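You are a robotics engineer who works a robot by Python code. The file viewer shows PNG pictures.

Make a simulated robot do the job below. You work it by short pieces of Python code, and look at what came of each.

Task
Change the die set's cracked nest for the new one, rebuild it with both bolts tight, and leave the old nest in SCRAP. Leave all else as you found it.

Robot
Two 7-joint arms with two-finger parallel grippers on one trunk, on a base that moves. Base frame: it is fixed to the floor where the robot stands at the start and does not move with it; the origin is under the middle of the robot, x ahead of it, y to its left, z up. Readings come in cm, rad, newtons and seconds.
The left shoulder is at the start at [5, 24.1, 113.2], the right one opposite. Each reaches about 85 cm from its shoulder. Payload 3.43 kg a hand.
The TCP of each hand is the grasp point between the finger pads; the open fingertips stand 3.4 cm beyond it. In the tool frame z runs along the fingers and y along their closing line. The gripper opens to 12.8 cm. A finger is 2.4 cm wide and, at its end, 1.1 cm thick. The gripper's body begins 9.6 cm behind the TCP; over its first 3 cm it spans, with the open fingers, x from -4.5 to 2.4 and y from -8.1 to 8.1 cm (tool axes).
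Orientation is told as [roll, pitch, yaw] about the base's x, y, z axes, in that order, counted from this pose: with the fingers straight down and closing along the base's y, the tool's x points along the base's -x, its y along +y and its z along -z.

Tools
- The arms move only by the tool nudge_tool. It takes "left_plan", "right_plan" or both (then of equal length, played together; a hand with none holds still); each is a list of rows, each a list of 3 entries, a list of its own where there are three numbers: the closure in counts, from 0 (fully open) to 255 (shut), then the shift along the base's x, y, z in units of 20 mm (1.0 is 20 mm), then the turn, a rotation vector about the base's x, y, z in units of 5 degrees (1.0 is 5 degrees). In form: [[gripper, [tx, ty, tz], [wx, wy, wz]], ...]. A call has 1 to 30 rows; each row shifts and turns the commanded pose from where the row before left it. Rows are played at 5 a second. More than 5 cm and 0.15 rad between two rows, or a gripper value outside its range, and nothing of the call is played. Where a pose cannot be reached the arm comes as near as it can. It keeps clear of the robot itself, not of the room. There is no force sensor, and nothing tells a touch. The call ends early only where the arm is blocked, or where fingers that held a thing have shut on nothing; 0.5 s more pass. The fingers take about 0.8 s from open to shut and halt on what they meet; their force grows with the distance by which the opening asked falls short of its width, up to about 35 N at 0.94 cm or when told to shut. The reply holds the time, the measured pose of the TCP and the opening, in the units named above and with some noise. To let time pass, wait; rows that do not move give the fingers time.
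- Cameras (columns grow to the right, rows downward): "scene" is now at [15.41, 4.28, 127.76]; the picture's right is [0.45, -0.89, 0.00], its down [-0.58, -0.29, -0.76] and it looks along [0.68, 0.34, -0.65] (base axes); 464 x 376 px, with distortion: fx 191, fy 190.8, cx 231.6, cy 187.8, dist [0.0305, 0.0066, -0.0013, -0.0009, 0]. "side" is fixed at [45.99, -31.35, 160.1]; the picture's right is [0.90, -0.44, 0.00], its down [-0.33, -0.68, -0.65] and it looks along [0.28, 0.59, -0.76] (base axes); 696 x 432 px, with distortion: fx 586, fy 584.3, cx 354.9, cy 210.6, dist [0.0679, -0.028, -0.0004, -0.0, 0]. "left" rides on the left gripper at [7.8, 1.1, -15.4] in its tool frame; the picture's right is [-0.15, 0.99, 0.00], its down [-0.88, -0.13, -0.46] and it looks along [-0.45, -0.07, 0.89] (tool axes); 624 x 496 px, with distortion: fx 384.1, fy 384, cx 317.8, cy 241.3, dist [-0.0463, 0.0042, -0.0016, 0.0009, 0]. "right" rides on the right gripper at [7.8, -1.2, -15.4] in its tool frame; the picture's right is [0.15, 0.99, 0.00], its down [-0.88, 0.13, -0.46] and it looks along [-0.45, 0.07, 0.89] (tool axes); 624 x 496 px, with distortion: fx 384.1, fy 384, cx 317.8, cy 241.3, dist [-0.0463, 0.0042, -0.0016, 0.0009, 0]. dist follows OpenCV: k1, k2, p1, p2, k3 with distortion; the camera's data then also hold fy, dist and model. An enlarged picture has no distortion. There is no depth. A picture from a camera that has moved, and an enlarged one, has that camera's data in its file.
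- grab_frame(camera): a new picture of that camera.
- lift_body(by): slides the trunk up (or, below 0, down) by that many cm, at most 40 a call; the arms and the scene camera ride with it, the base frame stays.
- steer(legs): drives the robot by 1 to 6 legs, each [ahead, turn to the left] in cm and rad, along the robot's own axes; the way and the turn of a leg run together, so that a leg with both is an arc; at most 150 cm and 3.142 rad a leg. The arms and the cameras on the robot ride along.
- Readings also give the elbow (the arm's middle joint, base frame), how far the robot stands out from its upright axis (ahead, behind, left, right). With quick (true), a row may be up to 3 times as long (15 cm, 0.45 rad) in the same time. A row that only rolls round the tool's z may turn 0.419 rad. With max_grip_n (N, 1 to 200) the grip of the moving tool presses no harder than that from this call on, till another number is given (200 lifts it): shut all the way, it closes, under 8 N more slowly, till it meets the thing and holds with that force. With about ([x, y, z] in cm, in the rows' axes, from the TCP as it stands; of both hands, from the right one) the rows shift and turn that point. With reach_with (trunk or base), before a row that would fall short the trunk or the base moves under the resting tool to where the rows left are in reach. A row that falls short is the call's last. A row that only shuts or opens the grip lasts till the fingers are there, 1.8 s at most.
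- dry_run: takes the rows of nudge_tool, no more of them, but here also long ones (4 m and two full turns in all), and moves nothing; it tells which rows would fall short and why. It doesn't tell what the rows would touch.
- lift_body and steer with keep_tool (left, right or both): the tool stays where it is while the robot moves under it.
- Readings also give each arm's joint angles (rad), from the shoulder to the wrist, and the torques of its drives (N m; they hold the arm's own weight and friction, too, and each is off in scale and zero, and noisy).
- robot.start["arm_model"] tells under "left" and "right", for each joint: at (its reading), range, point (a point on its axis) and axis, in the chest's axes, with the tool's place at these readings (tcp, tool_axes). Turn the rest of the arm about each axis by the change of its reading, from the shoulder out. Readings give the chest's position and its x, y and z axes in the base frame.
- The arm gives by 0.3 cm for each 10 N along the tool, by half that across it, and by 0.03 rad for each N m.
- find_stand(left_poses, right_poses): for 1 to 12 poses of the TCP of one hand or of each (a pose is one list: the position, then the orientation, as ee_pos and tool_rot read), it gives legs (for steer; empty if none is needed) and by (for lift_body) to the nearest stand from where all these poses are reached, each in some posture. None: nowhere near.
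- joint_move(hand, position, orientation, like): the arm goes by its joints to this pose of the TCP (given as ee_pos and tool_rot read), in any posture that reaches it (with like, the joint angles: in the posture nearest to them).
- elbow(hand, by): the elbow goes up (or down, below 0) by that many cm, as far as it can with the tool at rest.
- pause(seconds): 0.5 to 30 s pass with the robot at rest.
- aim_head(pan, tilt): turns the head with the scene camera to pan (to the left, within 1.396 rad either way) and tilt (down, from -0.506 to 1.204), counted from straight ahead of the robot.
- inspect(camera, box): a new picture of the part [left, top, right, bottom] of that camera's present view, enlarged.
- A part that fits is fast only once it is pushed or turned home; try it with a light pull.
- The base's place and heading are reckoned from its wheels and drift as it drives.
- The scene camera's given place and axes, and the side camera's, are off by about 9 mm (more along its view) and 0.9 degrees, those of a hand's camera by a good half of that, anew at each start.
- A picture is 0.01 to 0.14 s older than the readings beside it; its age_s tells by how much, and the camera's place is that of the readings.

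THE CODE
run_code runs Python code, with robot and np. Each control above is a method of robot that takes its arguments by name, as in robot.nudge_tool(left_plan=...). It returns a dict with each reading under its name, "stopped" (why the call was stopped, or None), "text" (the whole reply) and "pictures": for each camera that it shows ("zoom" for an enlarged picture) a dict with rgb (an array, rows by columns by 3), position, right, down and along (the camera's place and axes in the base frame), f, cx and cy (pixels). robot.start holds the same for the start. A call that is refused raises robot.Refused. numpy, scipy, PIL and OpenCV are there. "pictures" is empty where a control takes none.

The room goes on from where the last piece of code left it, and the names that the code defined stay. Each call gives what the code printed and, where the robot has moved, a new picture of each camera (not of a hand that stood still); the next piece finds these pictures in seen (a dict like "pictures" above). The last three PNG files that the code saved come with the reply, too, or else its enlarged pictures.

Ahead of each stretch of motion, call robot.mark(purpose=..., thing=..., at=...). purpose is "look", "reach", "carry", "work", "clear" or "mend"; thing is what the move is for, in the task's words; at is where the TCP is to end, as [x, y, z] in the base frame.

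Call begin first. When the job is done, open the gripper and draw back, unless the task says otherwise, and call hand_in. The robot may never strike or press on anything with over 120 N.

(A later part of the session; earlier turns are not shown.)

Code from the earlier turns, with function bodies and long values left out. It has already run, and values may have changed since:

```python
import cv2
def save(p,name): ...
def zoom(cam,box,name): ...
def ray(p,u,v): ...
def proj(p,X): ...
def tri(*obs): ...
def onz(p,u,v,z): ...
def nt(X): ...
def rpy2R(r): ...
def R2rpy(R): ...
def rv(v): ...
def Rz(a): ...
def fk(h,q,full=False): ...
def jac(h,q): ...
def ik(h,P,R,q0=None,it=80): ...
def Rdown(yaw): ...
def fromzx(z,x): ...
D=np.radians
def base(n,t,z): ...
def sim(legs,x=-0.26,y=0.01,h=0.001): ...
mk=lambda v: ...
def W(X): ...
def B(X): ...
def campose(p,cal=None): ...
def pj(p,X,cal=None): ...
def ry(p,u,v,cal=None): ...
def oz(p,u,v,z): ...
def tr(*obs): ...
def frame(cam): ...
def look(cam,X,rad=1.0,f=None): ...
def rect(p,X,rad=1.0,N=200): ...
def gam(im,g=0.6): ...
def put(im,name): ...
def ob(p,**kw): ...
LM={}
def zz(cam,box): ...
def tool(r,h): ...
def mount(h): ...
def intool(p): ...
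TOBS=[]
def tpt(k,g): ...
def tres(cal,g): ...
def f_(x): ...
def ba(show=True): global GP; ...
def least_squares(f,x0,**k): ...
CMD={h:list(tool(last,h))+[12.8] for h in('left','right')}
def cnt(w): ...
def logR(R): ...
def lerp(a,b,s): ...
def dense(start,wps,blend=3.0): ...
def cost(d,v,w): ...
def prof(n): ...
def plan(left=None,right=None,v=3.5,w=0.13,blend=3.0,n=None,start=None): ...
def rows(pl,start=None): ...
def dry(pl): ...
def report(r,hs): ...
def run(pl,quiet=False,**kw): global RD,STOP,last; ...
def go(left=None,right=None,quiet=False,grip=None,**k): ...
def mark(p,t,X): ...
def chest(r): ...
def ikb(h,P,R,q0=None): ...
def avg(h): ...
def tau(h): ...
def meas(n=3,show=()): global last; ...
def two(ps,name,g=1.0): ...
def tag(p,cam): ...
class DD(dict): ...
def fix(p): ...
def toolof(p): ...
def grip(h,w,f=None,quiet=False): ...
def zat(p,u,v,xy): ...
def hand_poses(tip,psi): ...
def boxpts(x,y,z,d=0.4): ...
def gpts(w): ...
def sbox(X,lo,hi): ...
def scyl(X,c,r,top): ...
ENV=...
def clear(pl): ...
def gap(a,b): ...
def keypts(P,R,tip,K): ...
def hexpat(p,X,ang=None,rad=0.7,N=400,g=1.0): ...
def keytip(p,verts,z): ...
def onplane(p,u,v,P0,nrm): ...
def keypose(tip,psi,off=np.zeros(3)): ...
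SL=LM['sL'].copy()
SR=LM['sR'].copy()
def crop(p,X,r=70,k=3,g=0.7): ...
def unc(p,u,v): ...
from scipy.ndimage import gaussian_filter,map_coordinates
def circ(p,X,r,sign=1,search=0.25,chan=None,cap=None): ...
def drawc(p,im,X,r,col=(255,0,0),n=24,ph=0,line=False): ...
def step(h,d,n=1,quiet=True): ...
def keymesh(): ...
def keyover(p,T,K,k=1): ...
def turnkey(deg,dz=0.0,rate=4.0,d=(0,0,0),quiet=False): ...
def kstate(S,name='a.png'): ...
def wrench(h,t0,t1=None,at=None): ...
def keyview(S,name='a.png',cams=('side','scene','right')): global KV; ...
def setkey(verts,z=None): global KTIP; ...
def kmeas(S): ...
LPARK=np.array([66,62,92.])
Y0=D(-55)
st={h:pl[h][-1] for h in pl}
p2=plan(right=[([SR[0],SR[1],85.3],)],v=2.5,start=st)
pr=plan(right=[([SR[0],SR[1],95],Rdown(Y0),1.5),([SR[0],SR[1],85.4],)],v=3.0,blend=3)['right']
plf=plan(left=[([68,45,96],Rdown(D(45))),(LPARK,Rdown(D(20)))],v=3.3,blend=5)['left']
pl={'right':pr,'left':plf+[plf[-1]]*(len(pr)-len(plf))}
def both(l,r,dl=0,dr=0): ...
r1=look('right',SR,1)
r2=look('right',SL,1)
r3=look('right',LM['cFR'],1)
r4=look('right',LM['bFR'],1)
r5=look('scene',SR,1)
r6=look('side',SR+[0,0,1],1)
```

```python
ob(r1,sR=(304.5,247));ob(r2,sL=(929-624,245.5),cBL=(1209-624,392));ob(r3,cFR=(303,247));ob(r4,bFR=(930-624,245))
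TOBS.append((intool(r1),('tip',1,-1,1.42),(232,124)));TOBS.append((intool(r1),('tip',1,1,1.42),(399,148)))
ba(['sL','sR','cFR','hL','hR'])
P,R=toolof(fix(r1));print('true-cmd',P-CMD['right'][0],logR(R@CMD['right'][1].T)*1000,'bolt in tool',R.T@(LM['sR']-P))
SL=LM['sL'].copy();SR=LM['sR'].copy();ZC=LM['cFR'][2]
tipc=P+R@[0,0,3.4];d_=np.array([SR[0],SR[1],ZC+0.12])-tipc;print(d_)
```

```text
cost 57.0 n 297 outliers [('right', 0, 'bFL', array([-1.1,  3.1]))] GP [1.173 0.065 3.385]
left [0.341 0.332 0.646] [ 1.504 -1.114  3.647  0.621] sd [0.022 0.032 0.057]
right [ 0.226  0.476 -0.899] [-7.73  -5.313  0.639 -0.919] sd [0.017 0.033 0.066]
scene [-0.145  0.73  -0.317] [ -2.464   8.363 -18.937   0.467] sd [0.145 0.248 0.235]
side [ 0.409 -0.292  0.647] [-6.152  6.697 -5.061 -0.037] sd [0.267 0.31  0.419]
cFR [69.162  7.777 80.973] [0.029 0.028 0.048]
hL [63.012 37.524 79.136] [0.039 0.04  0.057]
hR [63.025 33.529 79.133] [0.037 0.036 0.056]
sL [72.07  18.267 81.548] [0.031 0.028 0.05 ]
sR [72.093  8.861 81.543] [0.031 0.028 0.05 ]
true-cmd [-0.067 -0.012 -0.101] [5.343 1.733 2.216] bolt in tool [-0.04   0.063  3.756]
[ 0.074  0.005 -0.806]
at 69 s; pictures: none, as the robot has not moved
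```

```python
def roll(h,deg,dz=0.0,rate=0.38,w=None,d=(0,0)):
    P,R,w0=CMD[h];n=1
    while np.diff(np.r_[0,prof(n)]).max()*abs(D(deg))>rate: n+=1
    return [[P+np.array([d[0],d[1],dz])*s,Rz(D(deg)*s)@R,w0 if w is None else w] for s in prof(n)]
def boltview(S,cam='right',r=0.49):
    v=look(cam,S,1);P,R=toolof(v);C,sc=circ(v,S,r,search=0.3);im=crop(v,C,r=110,k=2);drawc(v,im,C,r)
    print('  bolt in tool',np.round(R.T@(C-P),2),'world',np.round(C-(P+R@[0,0,(R.T@(C-P))[2]]),2),'score',sc);return im,C-(P+R@[0,0,(R.T@(C-P))[2]]),v
step('right',d_,n=2,quiet=False);TR0=tau('right').copy()
i1=boltview(SR)[0]
mark('work','right bolt',CMD['right'][0]+[0,0,.5])
grip('right',0,20);i2=boltview(SR)[0]
run({'right':roll('right',280,0.08)});i3=boltview(SR+[0,0,.08])[0];print(wrench('right',TR0,at=SR))
put(np.hstack([i1,i2,i3]),'a.png')
```

```text
right t 69.7 P [72.072  8.915 84.48 ] dP [-0.094  0.06  -0.114] dR mrad [5.7 4.  1.5] open 1.42 
   q [1.382, 0.675, -1.693, 1.887, 1.354, -1.386, 2.417] tau [12.13, 0.57, 5.61, 1.14, -0.03, -0.02, -0.06]
  bolt in tool [-0.02 -0.11  2.98] world [-0.08 -0.08 -0.  ] score 7.9
right t 70.7 P [71.974  8.903 84.58 ] dP [-0.192  0.048 -0.014] dR mrad [3.5 3.7 1.5] open 0.91 
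   q [1.382, 0.675, -1.695, 1.888, 1.356, -1.388, 2.417] tau [12.59, 0.83, 5.94, 0.8, -0.11, 0.08, -0.06]
  bolt in tool [-0.02 -0.    2.99] world [ 0.01 -0.02 -0.  ] score 5.2
right t 74.3 P [72.028  8.908 84.59 ] dP [-0.138  0.053 -0.084] dR mrad [ 2.1 -3.5  7.7] open 0.9 
   q [1.581, 0.641, -1.93, 1.895, 1.461, -1.232, -2.44] tau [13.35, 1.33, 6.05, -0.6, -0.54, -0.05, -0.1]
  bolt in tool [-0.04 -0.03  3.04] world [-0.05 -0.01 -0.  ] score 5.7
(array([ 2.4, -0.4,  0.7]), array([0.01, 0.05, 0.02]))
at 74 s; pictures: scene, right, side, a.png
```

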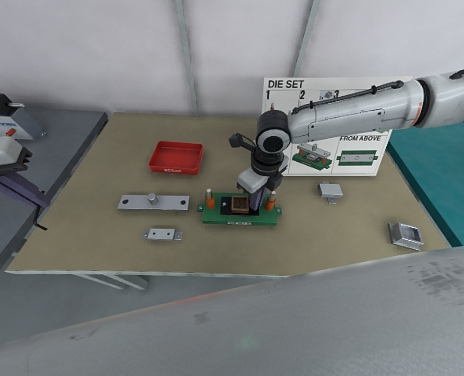

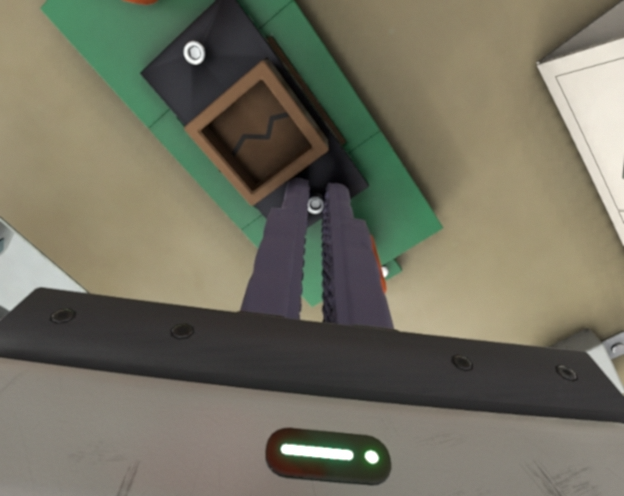

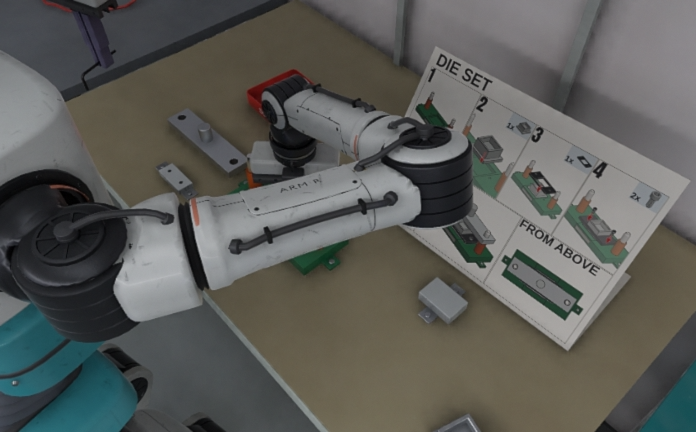

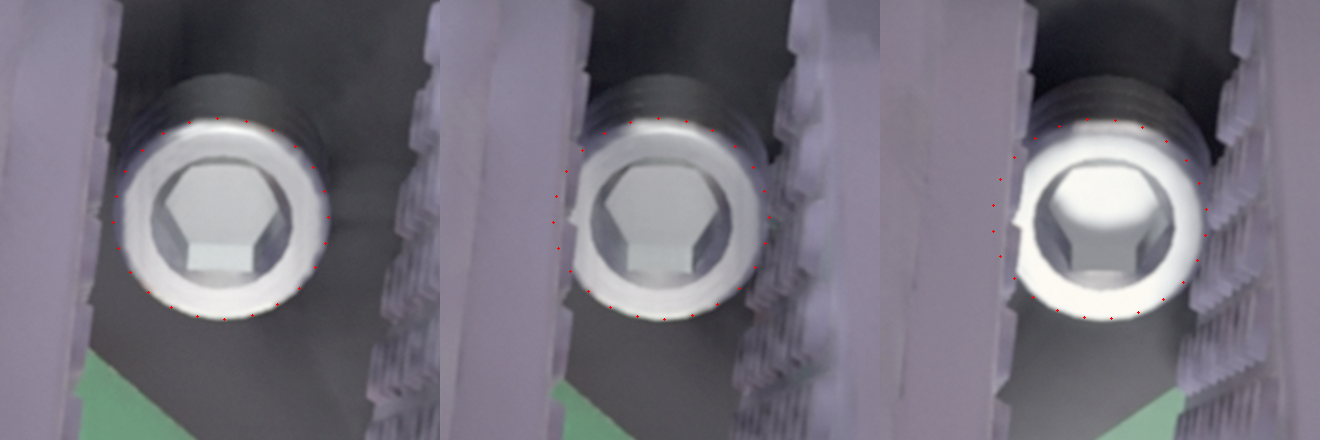

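```python
def rise(S,Sref,guess=0.0):
    v=look('right',S,1);C=circ(v,S+[0,0,guess],.49,search=.3)[0];dref=np.zeros(3)
    vr=look('right',Sref,1) if Sref is not None else None
    if vr is not None:
        Cr,sc=circ(vr,Sref,.49,search=.3)
        if sc>4: dref=Cr-Sref
    o=campose(v)[0];d=C-o;e=(C-dref-S)[:2];h=guess+(e@d[:2])/(d[:2]@d[:2])*(-d[2]);print('  rise %.2f'%h)
    return hexpat(v,C,N=300),h
grip('right',1.5);i1,e1,_=boltview(SR+[0,0,.08]);h1=rise(SR,SL,.08)
run({'right':roll('right',-280,d=(-0.05,-0.05))});i2,e2,_=boltview(SR+[0,0,.08]);h2=rise(SR,SL,.08)
put(np.hstack([i1,i2]),'a.png');put(np.hstack([h1[0],h2[0]]),'b.png')
sh=zz('side',[615,170,683,226]);put(gam(sh['rgb'],.7),'c.png')
```

```text
right t 74.8 P [72.199  8.783 84.65 ] dP [ 0.033 -0.072 -0.024] dR mrad [ 2.8 -2.8  0.7] open 1.5 
   q [1.581, 0.641, -1.929, 1.892, 1.463, -1.232, -2.438] tau [12.79, 0.45, 5.46, 0.56, -0.09, -0.07, -0.01]
  bolt in tool [-0.16 -0.11  3.06] world [-0.19 -0.04 -0.  ] score 8.3
  rise 0.11
right t 78.5 P [72.088  8.796 84.68 ] dP [-0.028 -0.009  0.006] dR mrad [2.5 1.7 2.5] open 1.5 
   q [1.374, 0.679, -1.681, 1.888, 1.351, -1.4, 2.412] tau [12.1, 1.18, 5.64, 1.0, 0.01, -0.1, 0.01]
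  bolt in tool [ 0.07 -0.04  3.07] world [-0.07  0.03  0.  ] score 7.9
  rise 0.10
at 78 s; pictures: scene, right, side, a.png, b.png, c.png
```

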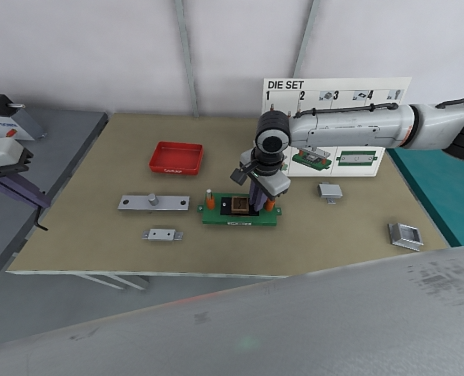

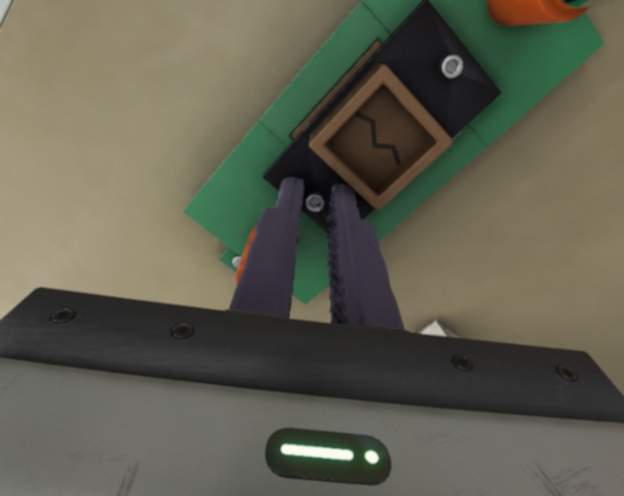

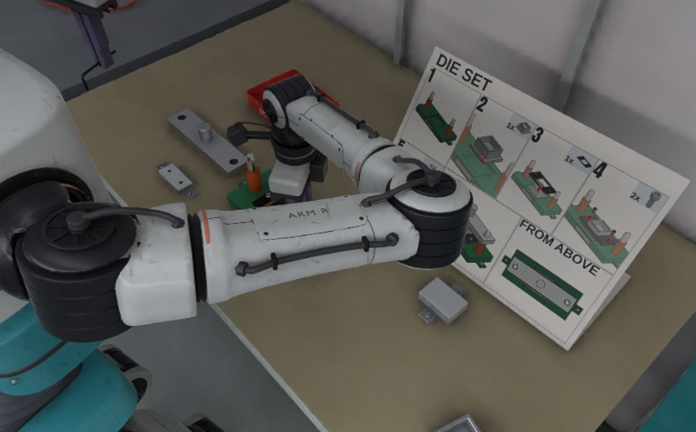

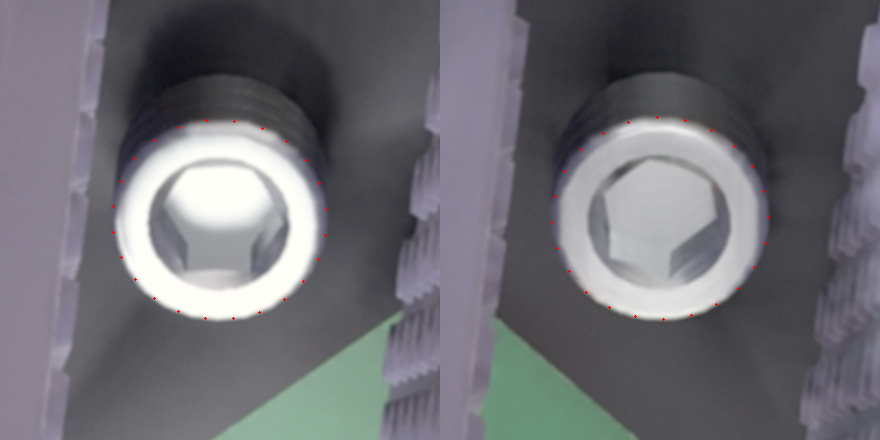

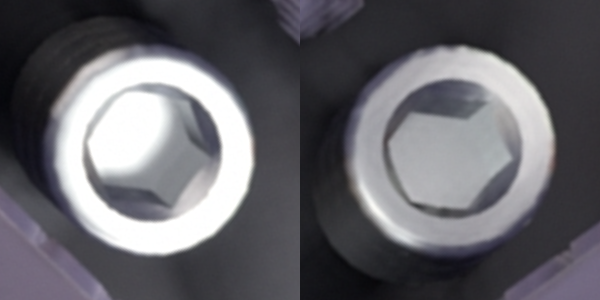

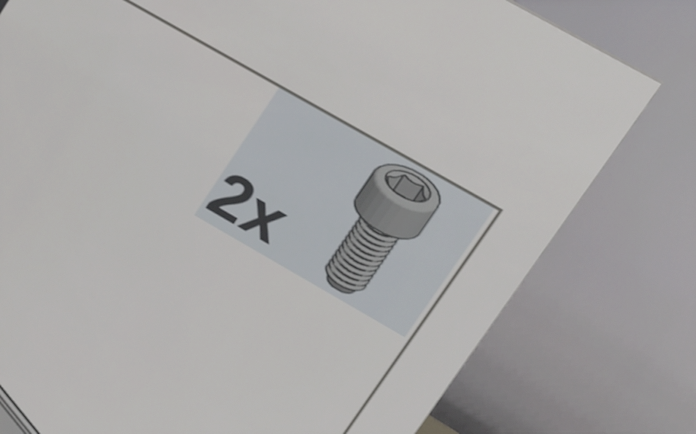

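```python
DE=np.array([-0.07,-0.02])
def closeon(e,f=20): return run({'right':[[CMD['right'][0]+[e[0],e[1],0],CMD['right'][1],CMD['right'][2]],[CMD['right'][0]+[e[0],e[1],0],CMD['right'][1],0.0]] if np.linalg.norm(e[:2])>0.05 else [[CMD['right'][0],CMD['right'][1],0.0]]},True,max_grip_n=f)
def seq(h,*parts):
    """chain row lists, each made from where the one before ends"""
    keep=list(CMD[h]);out=[]
    for f_ in parts:
        out+=f_();CMD[h]=list(out[-1])
    CMD[h]=keep;return {h:out}
def G(h,w): return lambda:[[CMD[h][0],CMD[h][1],w]]
def shift(h,d): return lambda:[[CMD[h][0]+np.array(d,float),CMD[h][1],CMD[h][2]]]
def stroke(sgn,e=None,deg=280,dz=None,f=20):
    parts=[]
    if e is not None and np.linalg.norm(e[:2])>0.06: parts.append(shift('right',[e[0]*.8,e[1]*.8,0]))
    parts+=[G('right',0.0),lambda:roll('right',sgn*deg,sgn*deg/3600 if dz is None else dz,d=sgn*DE*deg/280)]
    r=run(seq('right',*parts),True,max_grip_n=f);P,R=avg('right')
    print('stroke t',r['t'],'open',r['right_opening'],'dP',np.round(P-CMD['right'][0],2),'q7',r['right_joint angles'][6],'tau',r['right_joint torques'])
def back(sgn,deg=280,dz=0.0):
    run(seq('right',G('right',1.5),lambda:roll('right',-sgn*deg,dz,d=-sgn*DE*deg/280)),True)
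hh=0.09;ims=[];e2=e2
for k in range(3):
    stroke(1,e2);hh+=0.078
    if k<2:
        back(1);e2=boltview(SR+[0,0,hh])[1];ims.append(rise(SR,SL,hh)[0])
ims.append(rise(SR,SL,hh)[0]);T1=tau('right').copy()
step('right',[0,0,0.25],quiet=False);print(wrench('right',T1,at=SR));ims.append(rise(SR,SL,hh+.1)[0])
put(np.hstack(ims),'a.png')
```

```text
stroke t 83.3 open 0.79 dP [0.02 0.12 0.12] q7 -2.433 tau [12.38, -0.77, 5.76, 0.57, 0.24, 0.47, -0.09]
  bolt in tool [-0.05  0.01  3.12] world [ 0.04 -0.03 -0.  ] score 7.7
  rise 0.15
stroke t 91.7 open 0.92 dP [0.06 0.15 0.06] q7 -2.435 tau [12.52, -0.09, 5.45, 0.18, 0.11, -0.14, -0.08]
  bolt in tool [-0.06  0.06  3.08] world [ 0.09 -0.02 -0.  ] score 7.9
  rise 0.25
stroke t 100.4 open 0.86 dP [-0.06 -0.03 -0.13] q7 -2.443 tau [14.91, 0.58, 7.0, -0.85, -0.65, -0.03, -0.08]
  rise 0.24
right t 100.7 P [72.007  8.768 84.78 ] dP [-0.053 -0.03  -0.378] dR mrad [-3.5  2.1  5.7] open 0.86 
   q [1.578, 0.639, -1.92, 1.894, 1.466, -1.244, -2.443] tau [16.59, 1.55, 8.26, -0.13, -0.53, -0.31, 0.01]
(array([-0.7, -1. ,  5.8]), array([ 0.01, -0.02, -0.08]))
  rise 0.24
at 101 s; pictures: scene, right, side, a.png
```

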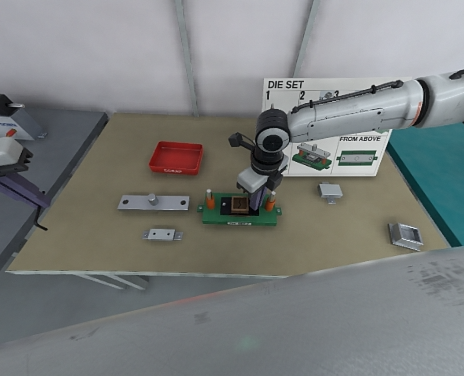

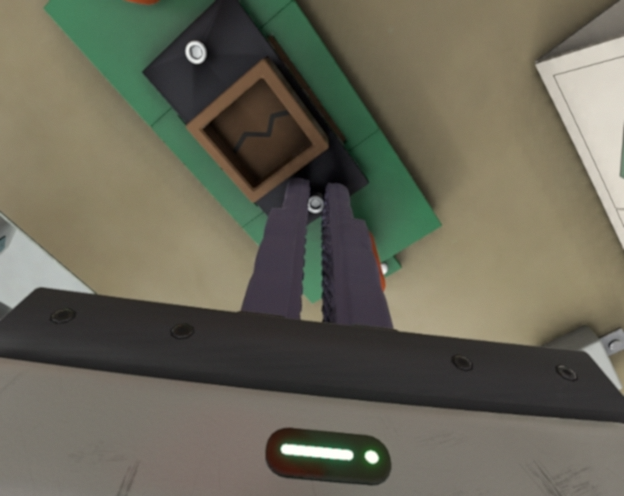

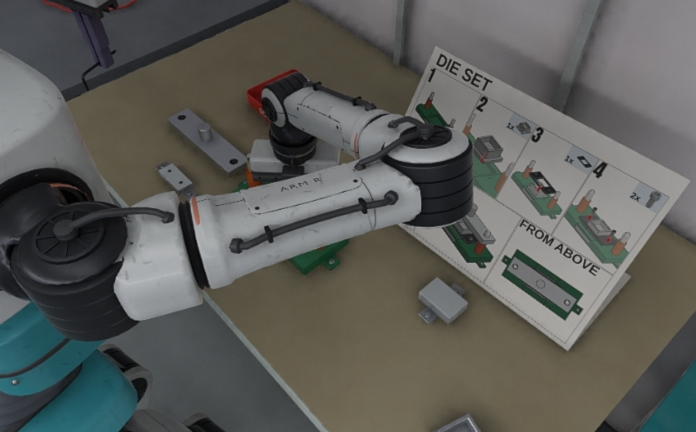

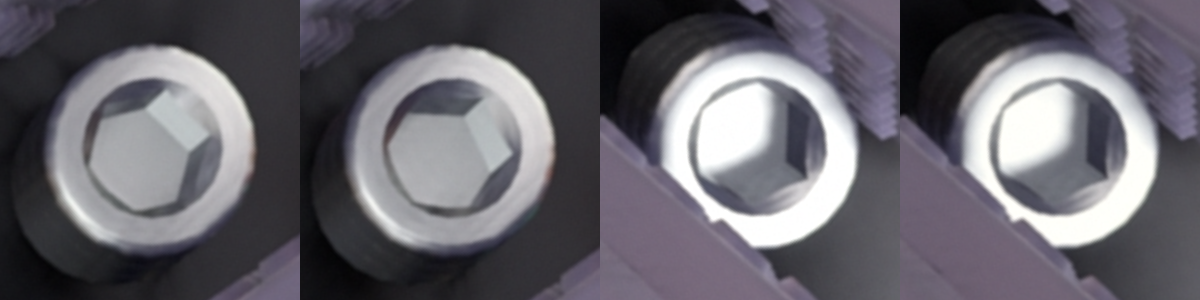

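```python
run(seq('right',shift('right',[0,0,-0.25]),G('right',1.5),lambda:roll('right',-280,0,d=-DE)),True)
i2,e2,_=boltview(SR+[0,0,hh]);ims=[rise(SR,SL,hh)[0]];TR0=tau('right').copy();print(TR0)
sc_=look('scene',SR,1)
stroke(1,e2,dz=0.25);hh+=0.078;ims.append(rise(SR,SL,hh)[0]);print(wrench('right',TR0,at=SR))
put(np.hstack(ims),'a.png');put(np.hstack([i2,boltview(SR+[0,0,hh])[0]]),'b.png')
```

```text
bolt in tool [ 0.09 -0.01  3.05] world [-0.06  0.06  0.  ] score 7.6
  rise 0.22
[11.89  0.26  5.83  0.95 -0.03 -0.14 -0.04]
stroke t 109.6 open 0.77 dP [ 0.05 -0.11 -0.12] q7 -2.438 tau [13.55, 0.72, 6.72, 0.28, 0.03, 0.07, -0.08]
  rise 0.37
(array([0.2, 0.6, 2.6]), array([0.02, 0.05, 0.02]))
  bolt in tool [-0.01 -0.03  3.12] world [-0.02  0.02 -0.  ] score 5.0
at 110 s; pictures: scene, side, a.png, b.png
```

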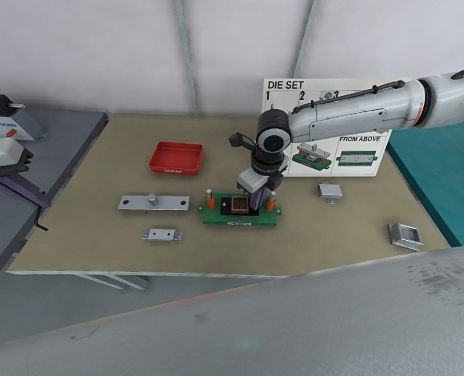

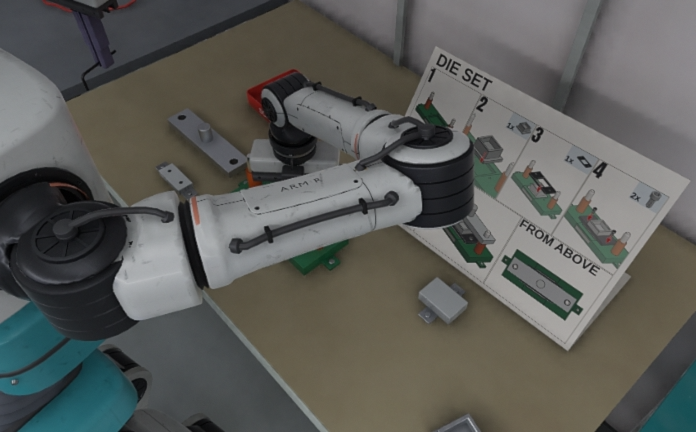

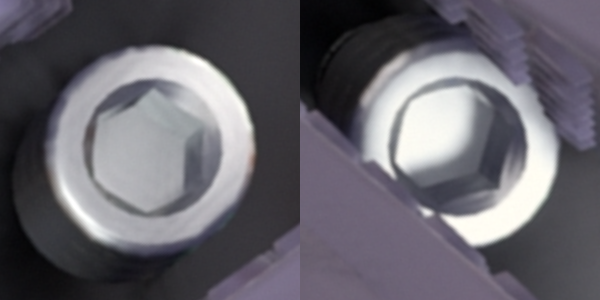

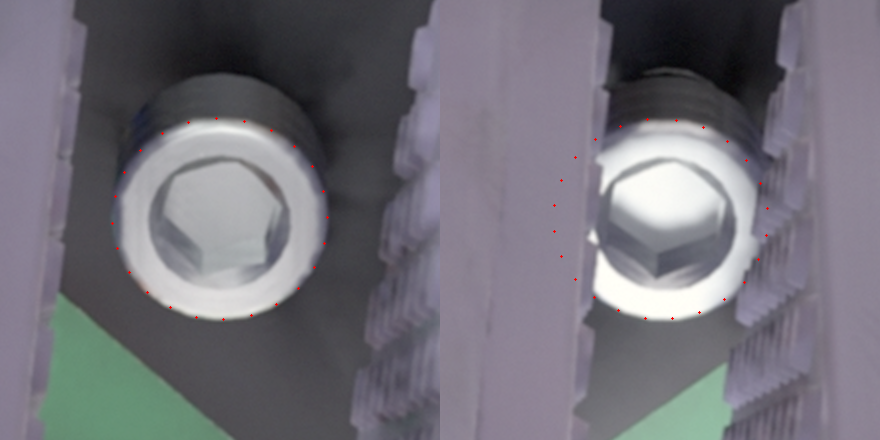

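```python
print(CMD['right'][0])
back(1,dz=84.65-CMD['right'][0][2])
i2,e2,_=boltview(SR+[0,0,.33]);a_,hh=rise(SR,SL,.33);ims=[a_];TR0=tau('right').copy();print(TR0)
stroke(1,e2,dz=0.25);hh+=0.078;ims.append(rise(SR,SL,hh)[0]);print(wrench('right',TR0,at=SR))
put(np.hstack(ims),'a.png');put(np.hstack([i2,boltview(SR+[0,0,hh])[0]]),'b.png')
```

```text
[72.01   8.85  85.158]
  bolt in tool [-0.14 -0.06  2.78] world [ 0.04 -0.15 -0.  ] score 7.9
  rise 0.38
[12.14  0.48  5.82  0.81  0.03 -0.2  -0.03]
stroke t 117.9 open 0.92 dP [ 0.05  0.02 -0.01] q7 -2.433 tau [12.03, 0.92, 5.41, 0.27, -0.08, -0.03, -0.05]
  rise 0.62
(array([ 0.7,  0.5, -2.1]), array([0.01, 0.02, 0.01]))
  bolt in tool [-0.02 -0.01  2.85] world [-0.02 -0.01 -0.  ] score 5.5
at 118 s; pictures: scene, side, a.png, b.png
```

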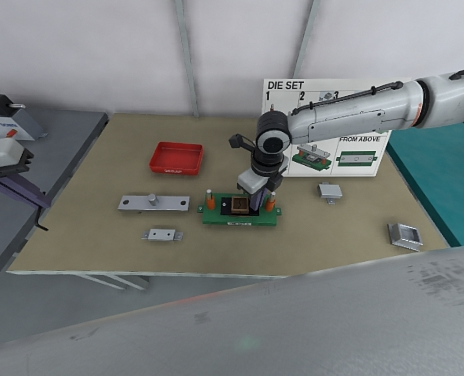

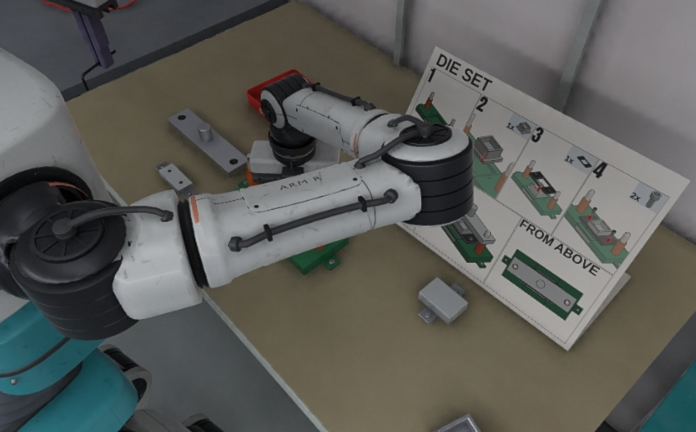

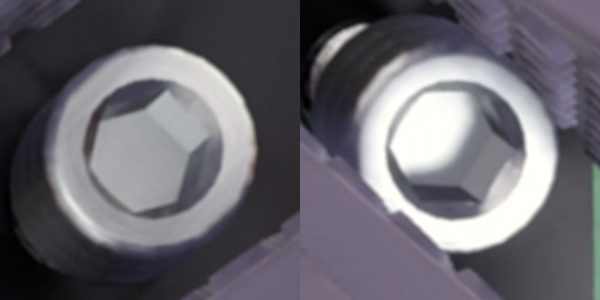

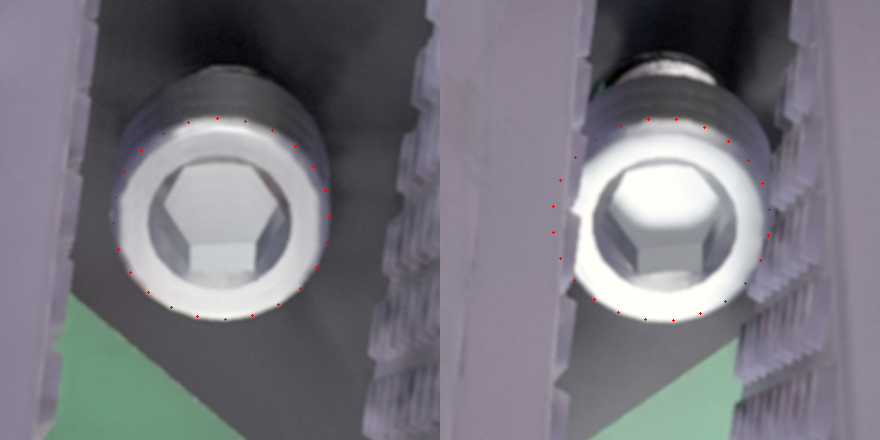

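```python
HR_=LM['hR'].copy();HL_=LM['hL'].copy()
mark('carry','right bolt to the bolt holder',HR_+[0,0,3.6])
TR0=tau('right').copy()
step('right',[0,0,0.8],n=2,quiet=False);F=wrench('right',TR0,at=SR);print(F)
if F[0][2]<5:
    pl=plan(right=[(CMD['right'][0]+[0,0,2.8],),([64.5,12,88.5],Rdown(D(195))),(HR_+[0,0,8.5],Rdown(D(135))),(HR_+[0,0,5.1],)],v=2.5,w=0.14,blend=1.5);clear(pl);dry(pl);run(pl)
    P,R=avg('right');q1=look('right',P+R@[0,0,4.2],1);q2=look('scene',P+R@[0,0,4.2],1);q3=look('left',HR_+[0,0,1],1);q4=look('side',HR_+[0,0,1],1);q5=look('right',HL_,1)
    two([q1,q5],'a.png',.7);put(np.hstack([crop(q2,HR_+[0,0,1],r=50,k=4),crop(q4,HR_+[0,0,1],r=100,k=2)]),'b.png')
```

```text
right t 118.5 P [71.99   8.783 85.66 ] dP [-0.049  0.054 -0.04 ] dR mrad [-1.4 -7.1  0.7] open 0.92 
   q [1.593, 0.646, -1.92, 1.909, 1.466, -1.25, -2.429] tau [12.6, 0.59, 5.51, 0.18, 0.06, -0.18, -0.04]
(array([-0.5, -0.5,  1.4]), array([-0.  ,  0.01, -0.01]))
right {'table': 2.75, 'base': 2.77, 'postR': 0.98, 'nest': 0.77}
dry 18 every row is in reach
right t 122.6 P [63.017 33.369 84.18 ] dP [-0.008 -0.16  -0.053] dR mrad [-4.9 -0.7  2.3] open 0.92 
   q [1.459, -0.148, -1.815, 1.379, 1.503, -1.335, -0.592] tau [12.83, 0.03, 5.67, 0.42, -0.03, -0.07, -0.06]
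at 123 s; pictures: scene, right, side, a.png, b.png
```

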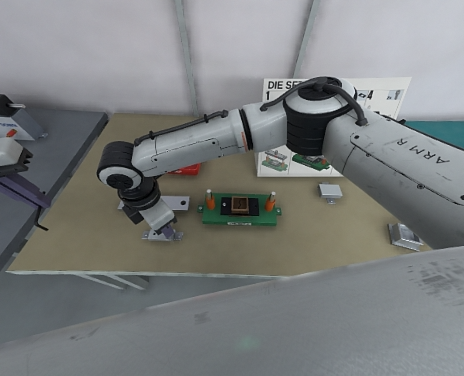

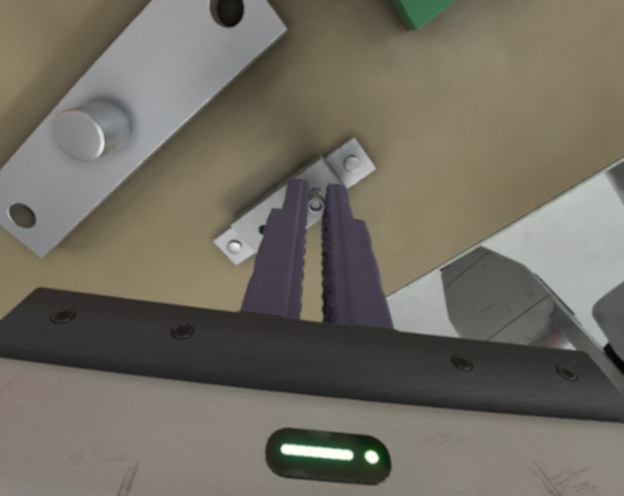

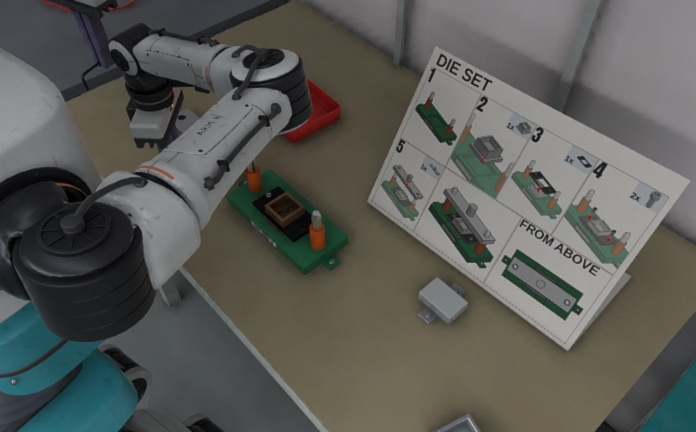

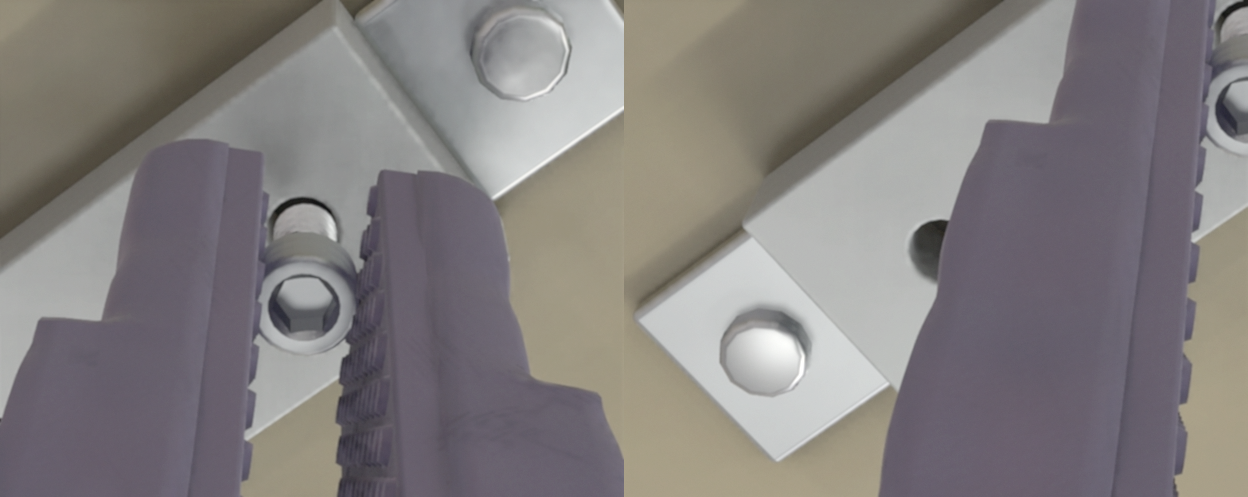

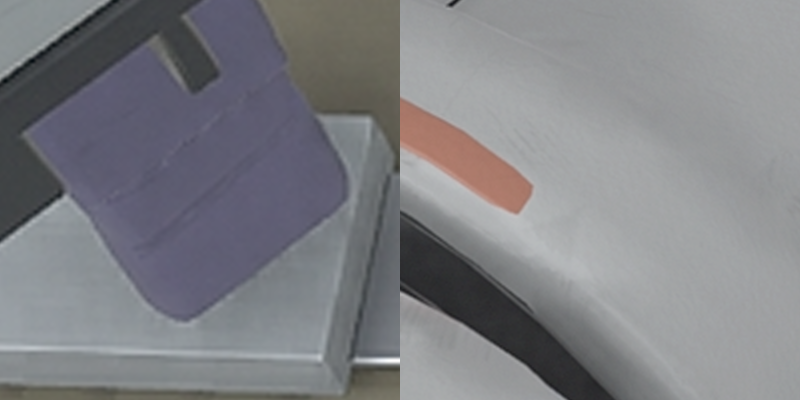

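```python
ob(q1,rHR=(521,53),cHBR=(333,24));ob(q5,cHBL=(742-624,224),rHL=(762.5-624,358))
ba(['hR','hL'])
def boltover(p,H,ztop=2.72,L=1.2,rh=0.33,search=.3):
    P,R=toolof(p);top=circ(p,P+R@[0,0,ztop],0.318,sign=-1,search=.15)[0];tt=R.T@(top-P)
    im=crop(p,P+R@[0,0,3.8],r=120,k=2.5) if False else crop(p,P+R@[0,0,3.8],r=110,k=3)
    drawc(p,im,top,.318);drawc(p,im,top+R[:,2]*.6,.5,(0,0,255));tip=top+R[:,2]*(.6+L);drawc(p,im,tip-R[:,2]*.06,.295,(0,255,0));drawc(p,im,H,rh,(255,255,0))
    print('head in tool',np.round(tt,2),'hole - tip',np.round(H-tip,3));return im,H-tip
im,e=boltover(fix(q1),LM['hR']);put(im,'a.png');print(toolof(fix(q1))[0]-CMD['right'][0])
```

```text
cost 59.1 n 305 outliers [('right', 0, 'bFL', array([-1.1,  3.1]))] GP [1.174 0.067 3.386]
left [0.34  0.34  0.644] [ 1.906 -1.109  3.482  0.442] sd [0.022 0.031 0.056]
right [ 0.226  0.484 -0.9  ] [-7.34  -5.362  0.75  -1.148] sd [0.017 0.032 0.065]
scene [-0.133  0.73  -0.327] [ -2.575   8.181 -19.176   0.424] sd [0.144 0.248 0.234]
side [ 0.453 -0.291  0.659] [-6.159  6.191 -5.217 -0.096] sd [0.262 0.309 0.417]
hL [62.99  37.516 79.149] [0.035 0.037 0.054]
hR [63.006 33.521 79.145] [0.033 0.033 0.053]
head in tool [0.02 0.   2.72] hole - tip [-0.113  0.124 -0.58 ]
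[ 0.077 -0.092  0.012]
at 123 s; pictures: a.png
```

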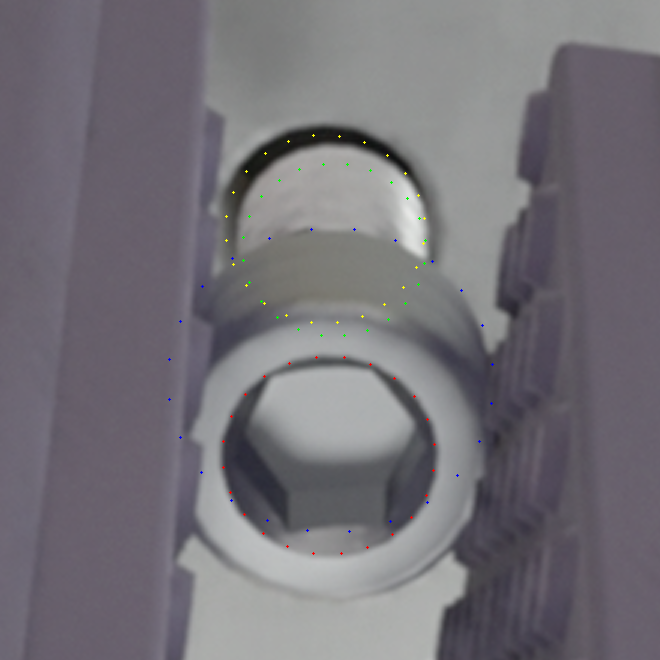

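```python
TR0=tau('right').copy()
step('right',[-0.105,0.115,-0.3],n=1,quiet=False)
def holeview(H,ztop=2.72,rh=0.35,name='a.png',L=1.4):
    P,R=avg('right');p=look('right',P+R@[0,0,4.2],1);im,e=boltover(p,H,ztop,L,rh);put(im,name);return p,e
p,e=holeview(LM['hR'])
rr=circ(p,LM['rHR'],0.43,sign=1,search=.25);print(rr[0]-LM['rHR'],rr[1],circ(fix(q1),LM['rHR'],0.43,sign=1,search=.25)[0]-LM['rHR'])
```

```text
right t 123.1 P [62.898 33.739 84.02 ] dP [-0.022  0.095  0.087] dR mrad [-4.9 -0.7  4.3] open 0.92 
   q [1.452, -0.157, -1.817, 1.367, 1.499, -1.332, -0.593] tau [12.61, -0.78, 5.38, -0.02, -0.08, -0.13, -0.01]
head in tool [0.02 0.   2.72] hole - tip [ 0.06  -0.178 -0.078]
[-0.111  0.087  0.   ] 4.8 [-0.035 -0.014  0.   ]
at 123 s; pictures: scene, right, side, a.png
```

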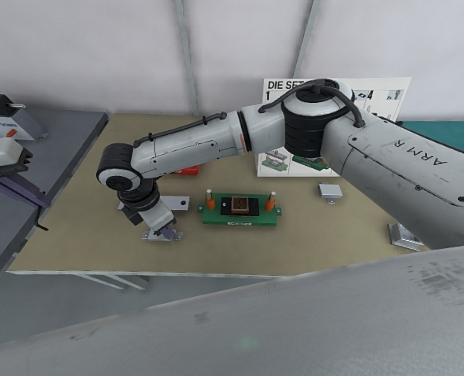

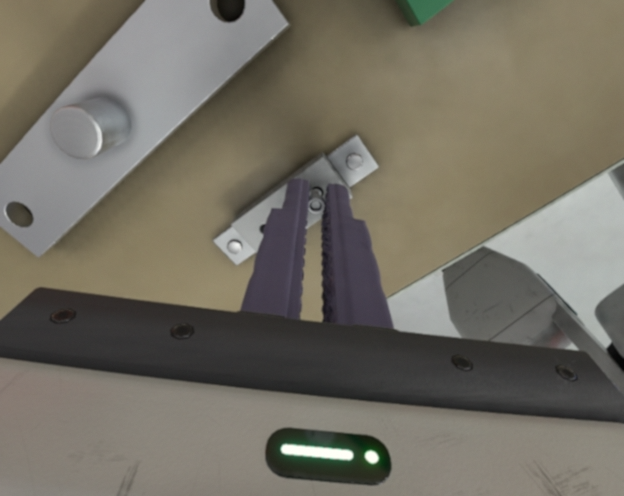

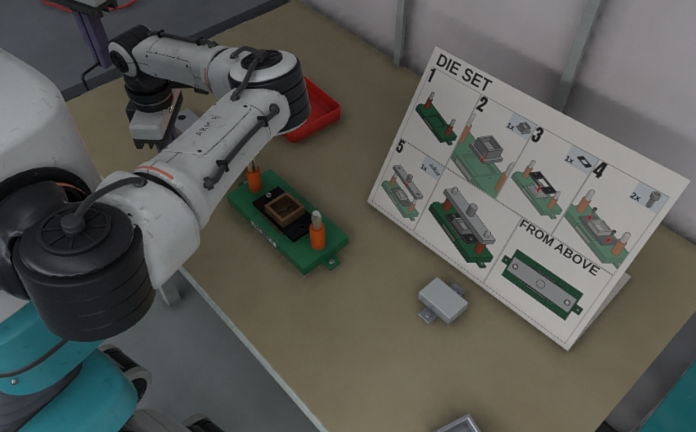

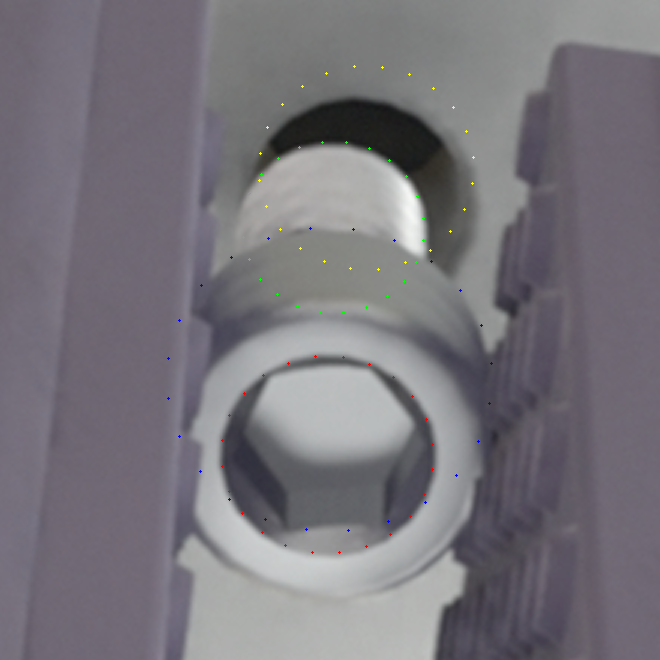

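```python
def circ(p,X,r,sign=1,search=0.25,chan=None,arc=None):
    X=np.array(X,float);rad=r+search+0.1;N=int(rad*2/0.008);im=rect(p,X,rad,N).astype(float);im=im.mean(2) if chan is None else im@np.array(chan)
    im=gaussian_filter(im,1.0);s=N/2/rad;c=(N-1)/2;a=np.linspace(0,2*np.pi,72,endpoint=False);best=np.zeros(2)
    if arc is not None:
        o=campose(p)[0]-X;a=np.arctan2(o[1],o[0])+np.linspace(-arc,arc,48)
    for step_,n in((search/12,12),(search/72,7)):
        g=np.arange(-n,n+1)*step_;DN,DT=np.meshgrid(g+best[0],g+best[1],indexing='ij')
        sm=lambda rr:map_coordinates(im,[c-(DN[...,None]+rr*np.cos(a))*s,c-(DT[...,None]+rr*np.sin(a))*s],order=1,mode='nearest')
        w=max(0.014,step_);d=sign*(sm(r-w)-sm(r+w));sc=(np.sign(d)*np.sqrt(np.abs(d))).mean(-1);i=np.unravel_index(sc.argmax(),sc.shape);best=np.array([DN[i],DT[i]])
    return X+[best[0],best[1],0],round(float(sc.max()),1)
def holeview(H,ztop=2.72,rh=0.35,name='a.png',L=1.4,auto=True):
    P,R=avg('right');p=look('right',P+R@[0,0,4.2],1)
    if auto: H,sc=circ(p,H,rh,sign=-1,search=.25,arc=1.3);print('hole score',sc)
    im,e=boltover(p,H,ztop,L,rh);put(im,name);return p,e
step('right',[-0.012,-0.055,-0.12],n=1,quiet=False);p,e=holeview(LM['hR']);print(wrench('right',TR0,at=HR_))
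```

```text
right t 123.5 P [62.983 33.64  83.81 ] dP [ 0.075  0.051 -0.003] dR mrad [-4.9 -0.7  4.3] open 0.92 
   q [1.45, -0.157, -1.819, 1.367, 1.497, -1.33, -0.593] tau [12.45, -0.87, 5.54, -0.04, -0.05, -0.07, -0.09]
hole score 4.8
head in tool [0.02 0.   2.72] hole - tip [-0.017 -0.066  0.004]
(array([ 0.1,  0.1, -0.6]), array([-0.02,  0.  ,  0.03]))
at 124 s; pictures: scene, side, a.png
```

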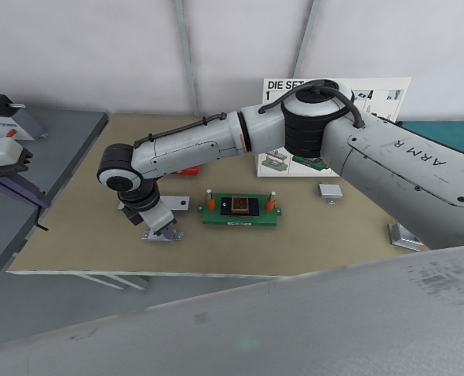

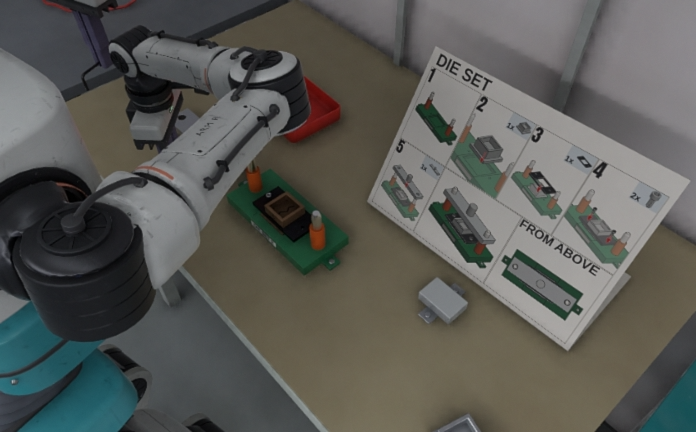

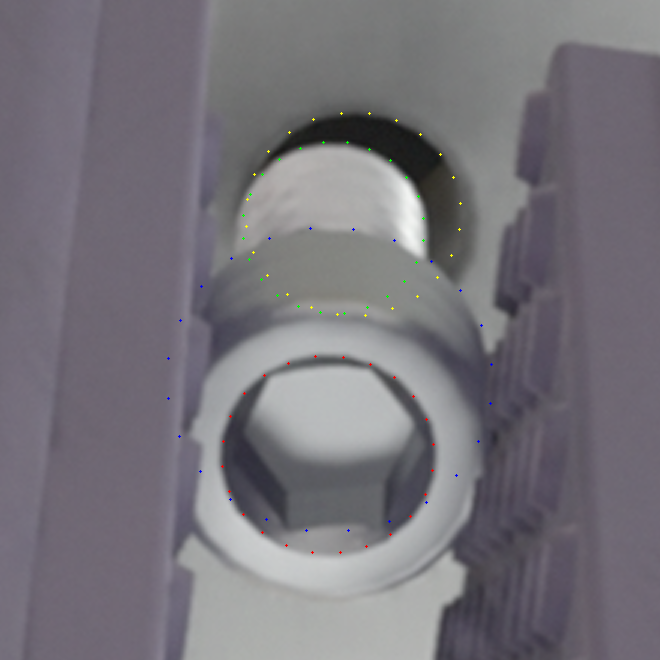

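```python
step('right',[-0.02,-0.055,-0.3],n=1,quiet=False);p,e=holeview(LM['hR']);F=wrench('right',TR0,at=HR_)[0];print(F)
if abs(F[2])<3 and np.linalg.norm(e[:2])<0.08:
    step('right',[e[0]*.5,e[1]*.5,-0.55],n=2,quiet=False);p,e=holeview(LM['hR'],name='b.png',auto=False);print(wrench('right',TR0,at=HR_))
```

```text
right t 124.2 P [62.877 33.599 83.37 ] dP [-0.011  0.065 -0.143] dR mrad [-4.9 -0.7  4.3] open 0.92 
   q [1.443, -0.157, -1.824, 1.365, 1.491, -1.325, -0.592] tau [13.11, -0.26, 5.64, 0.6, 0.0, -0.17, 0.0]
hole score 2.6
head in tool [0.02 0.   2.72] hole - tip [-0.125  0.108  0.516]
[-0.1 -0.3  0.5]
at 124 s; pictures: scene, right, side, a.png
```

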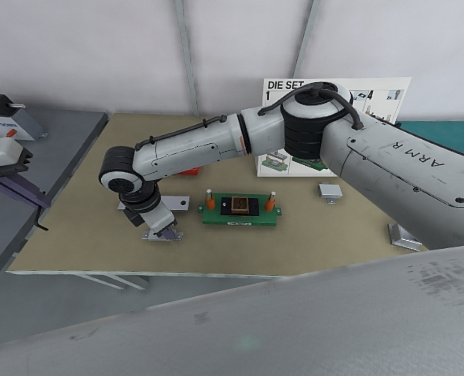

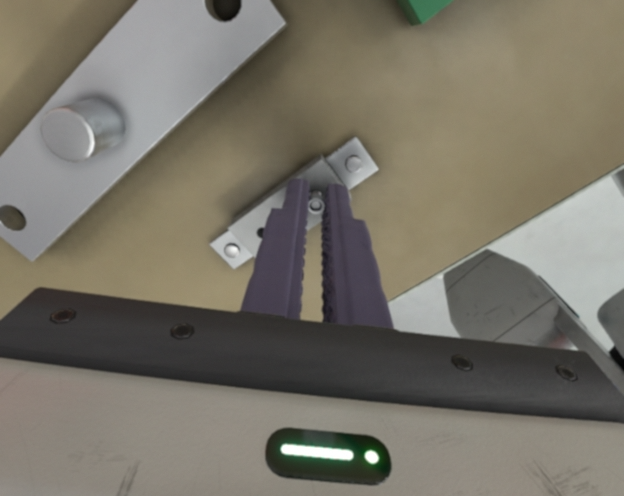

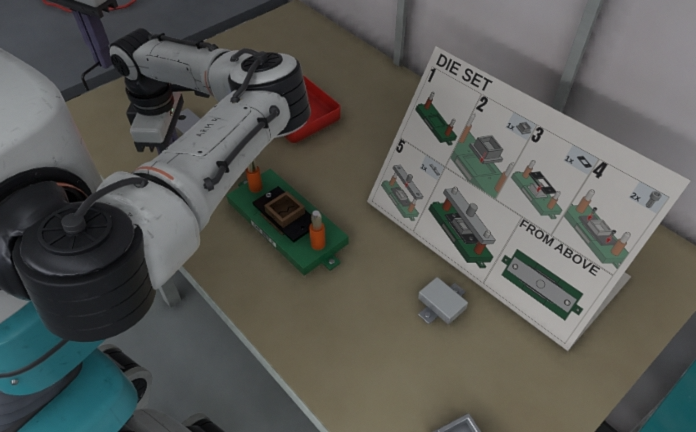

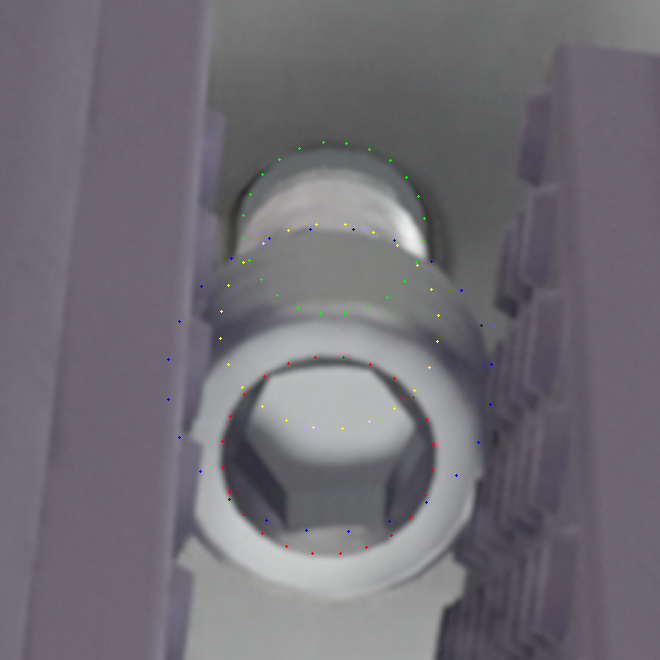

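```python
step('right',[0,0,-0.5],n=2,quiet=False);F=wrench('right',TR0,at=HR_)[0];print(F)
BR_HOLD=list(CMD['right'])
mark('clear','right bolt',CMD['right'][0]+[0,0,5])
grip('right',1.6);p,e=holeview(LM['hR'],name='b.png',auto=False)
assert abs(F[2])<6
pl=plan(right=[(CMD['right'][0]+[0,0,4],),([64,22,89],Rdown(D(20)),1.5),([68,17.5,88],Rdown(D(-40))),([SL[0]-0.03,SL[1],87.5],Rdown(D(-50))),([SL[0]-0.03,SL[1],85.3],)],v=3,w=0.145,blend=2);clear(pl);dry(pl)
```

```text
right t 125.0 P [62.988 33.482 82.91 ] dP [ 0.1   -0.052 -0.103] dR mrad [-4.2 -1.4  4.3] open 0.92 
   q [1.436, -0.154, -1.829, 1.367, 1.484, -1.318, -0.592] tau [12.52, -0.19, 5.46, 0.44, -0.06, -0.06, -0.03]
[ 0.   0.1 -0.8]
right t 125.8 P [62.988 33.482 82.9  ] dP [ 0.1   -0.052 -0.113] dR mrad [-4.2 -1.4  4.3] open 1.58 
   q [1.436, -0.154, -1.829, 1.367, 1.484, -1.318, -0.592] tau [12.84, -0.58, 5.5, 0.15, 0.0, -0.14, -0.05]
head in tool [ 0.18 -0.02  2.72] hole - tip [-0.098  0.148  0.938]
right {'table': 2.28, 'base': 1.77, 'postL': 0.72, 'nest': 0.1}
dry 27 every row is in reach
at 126 s; pictures: scene, right, side, b.png
```

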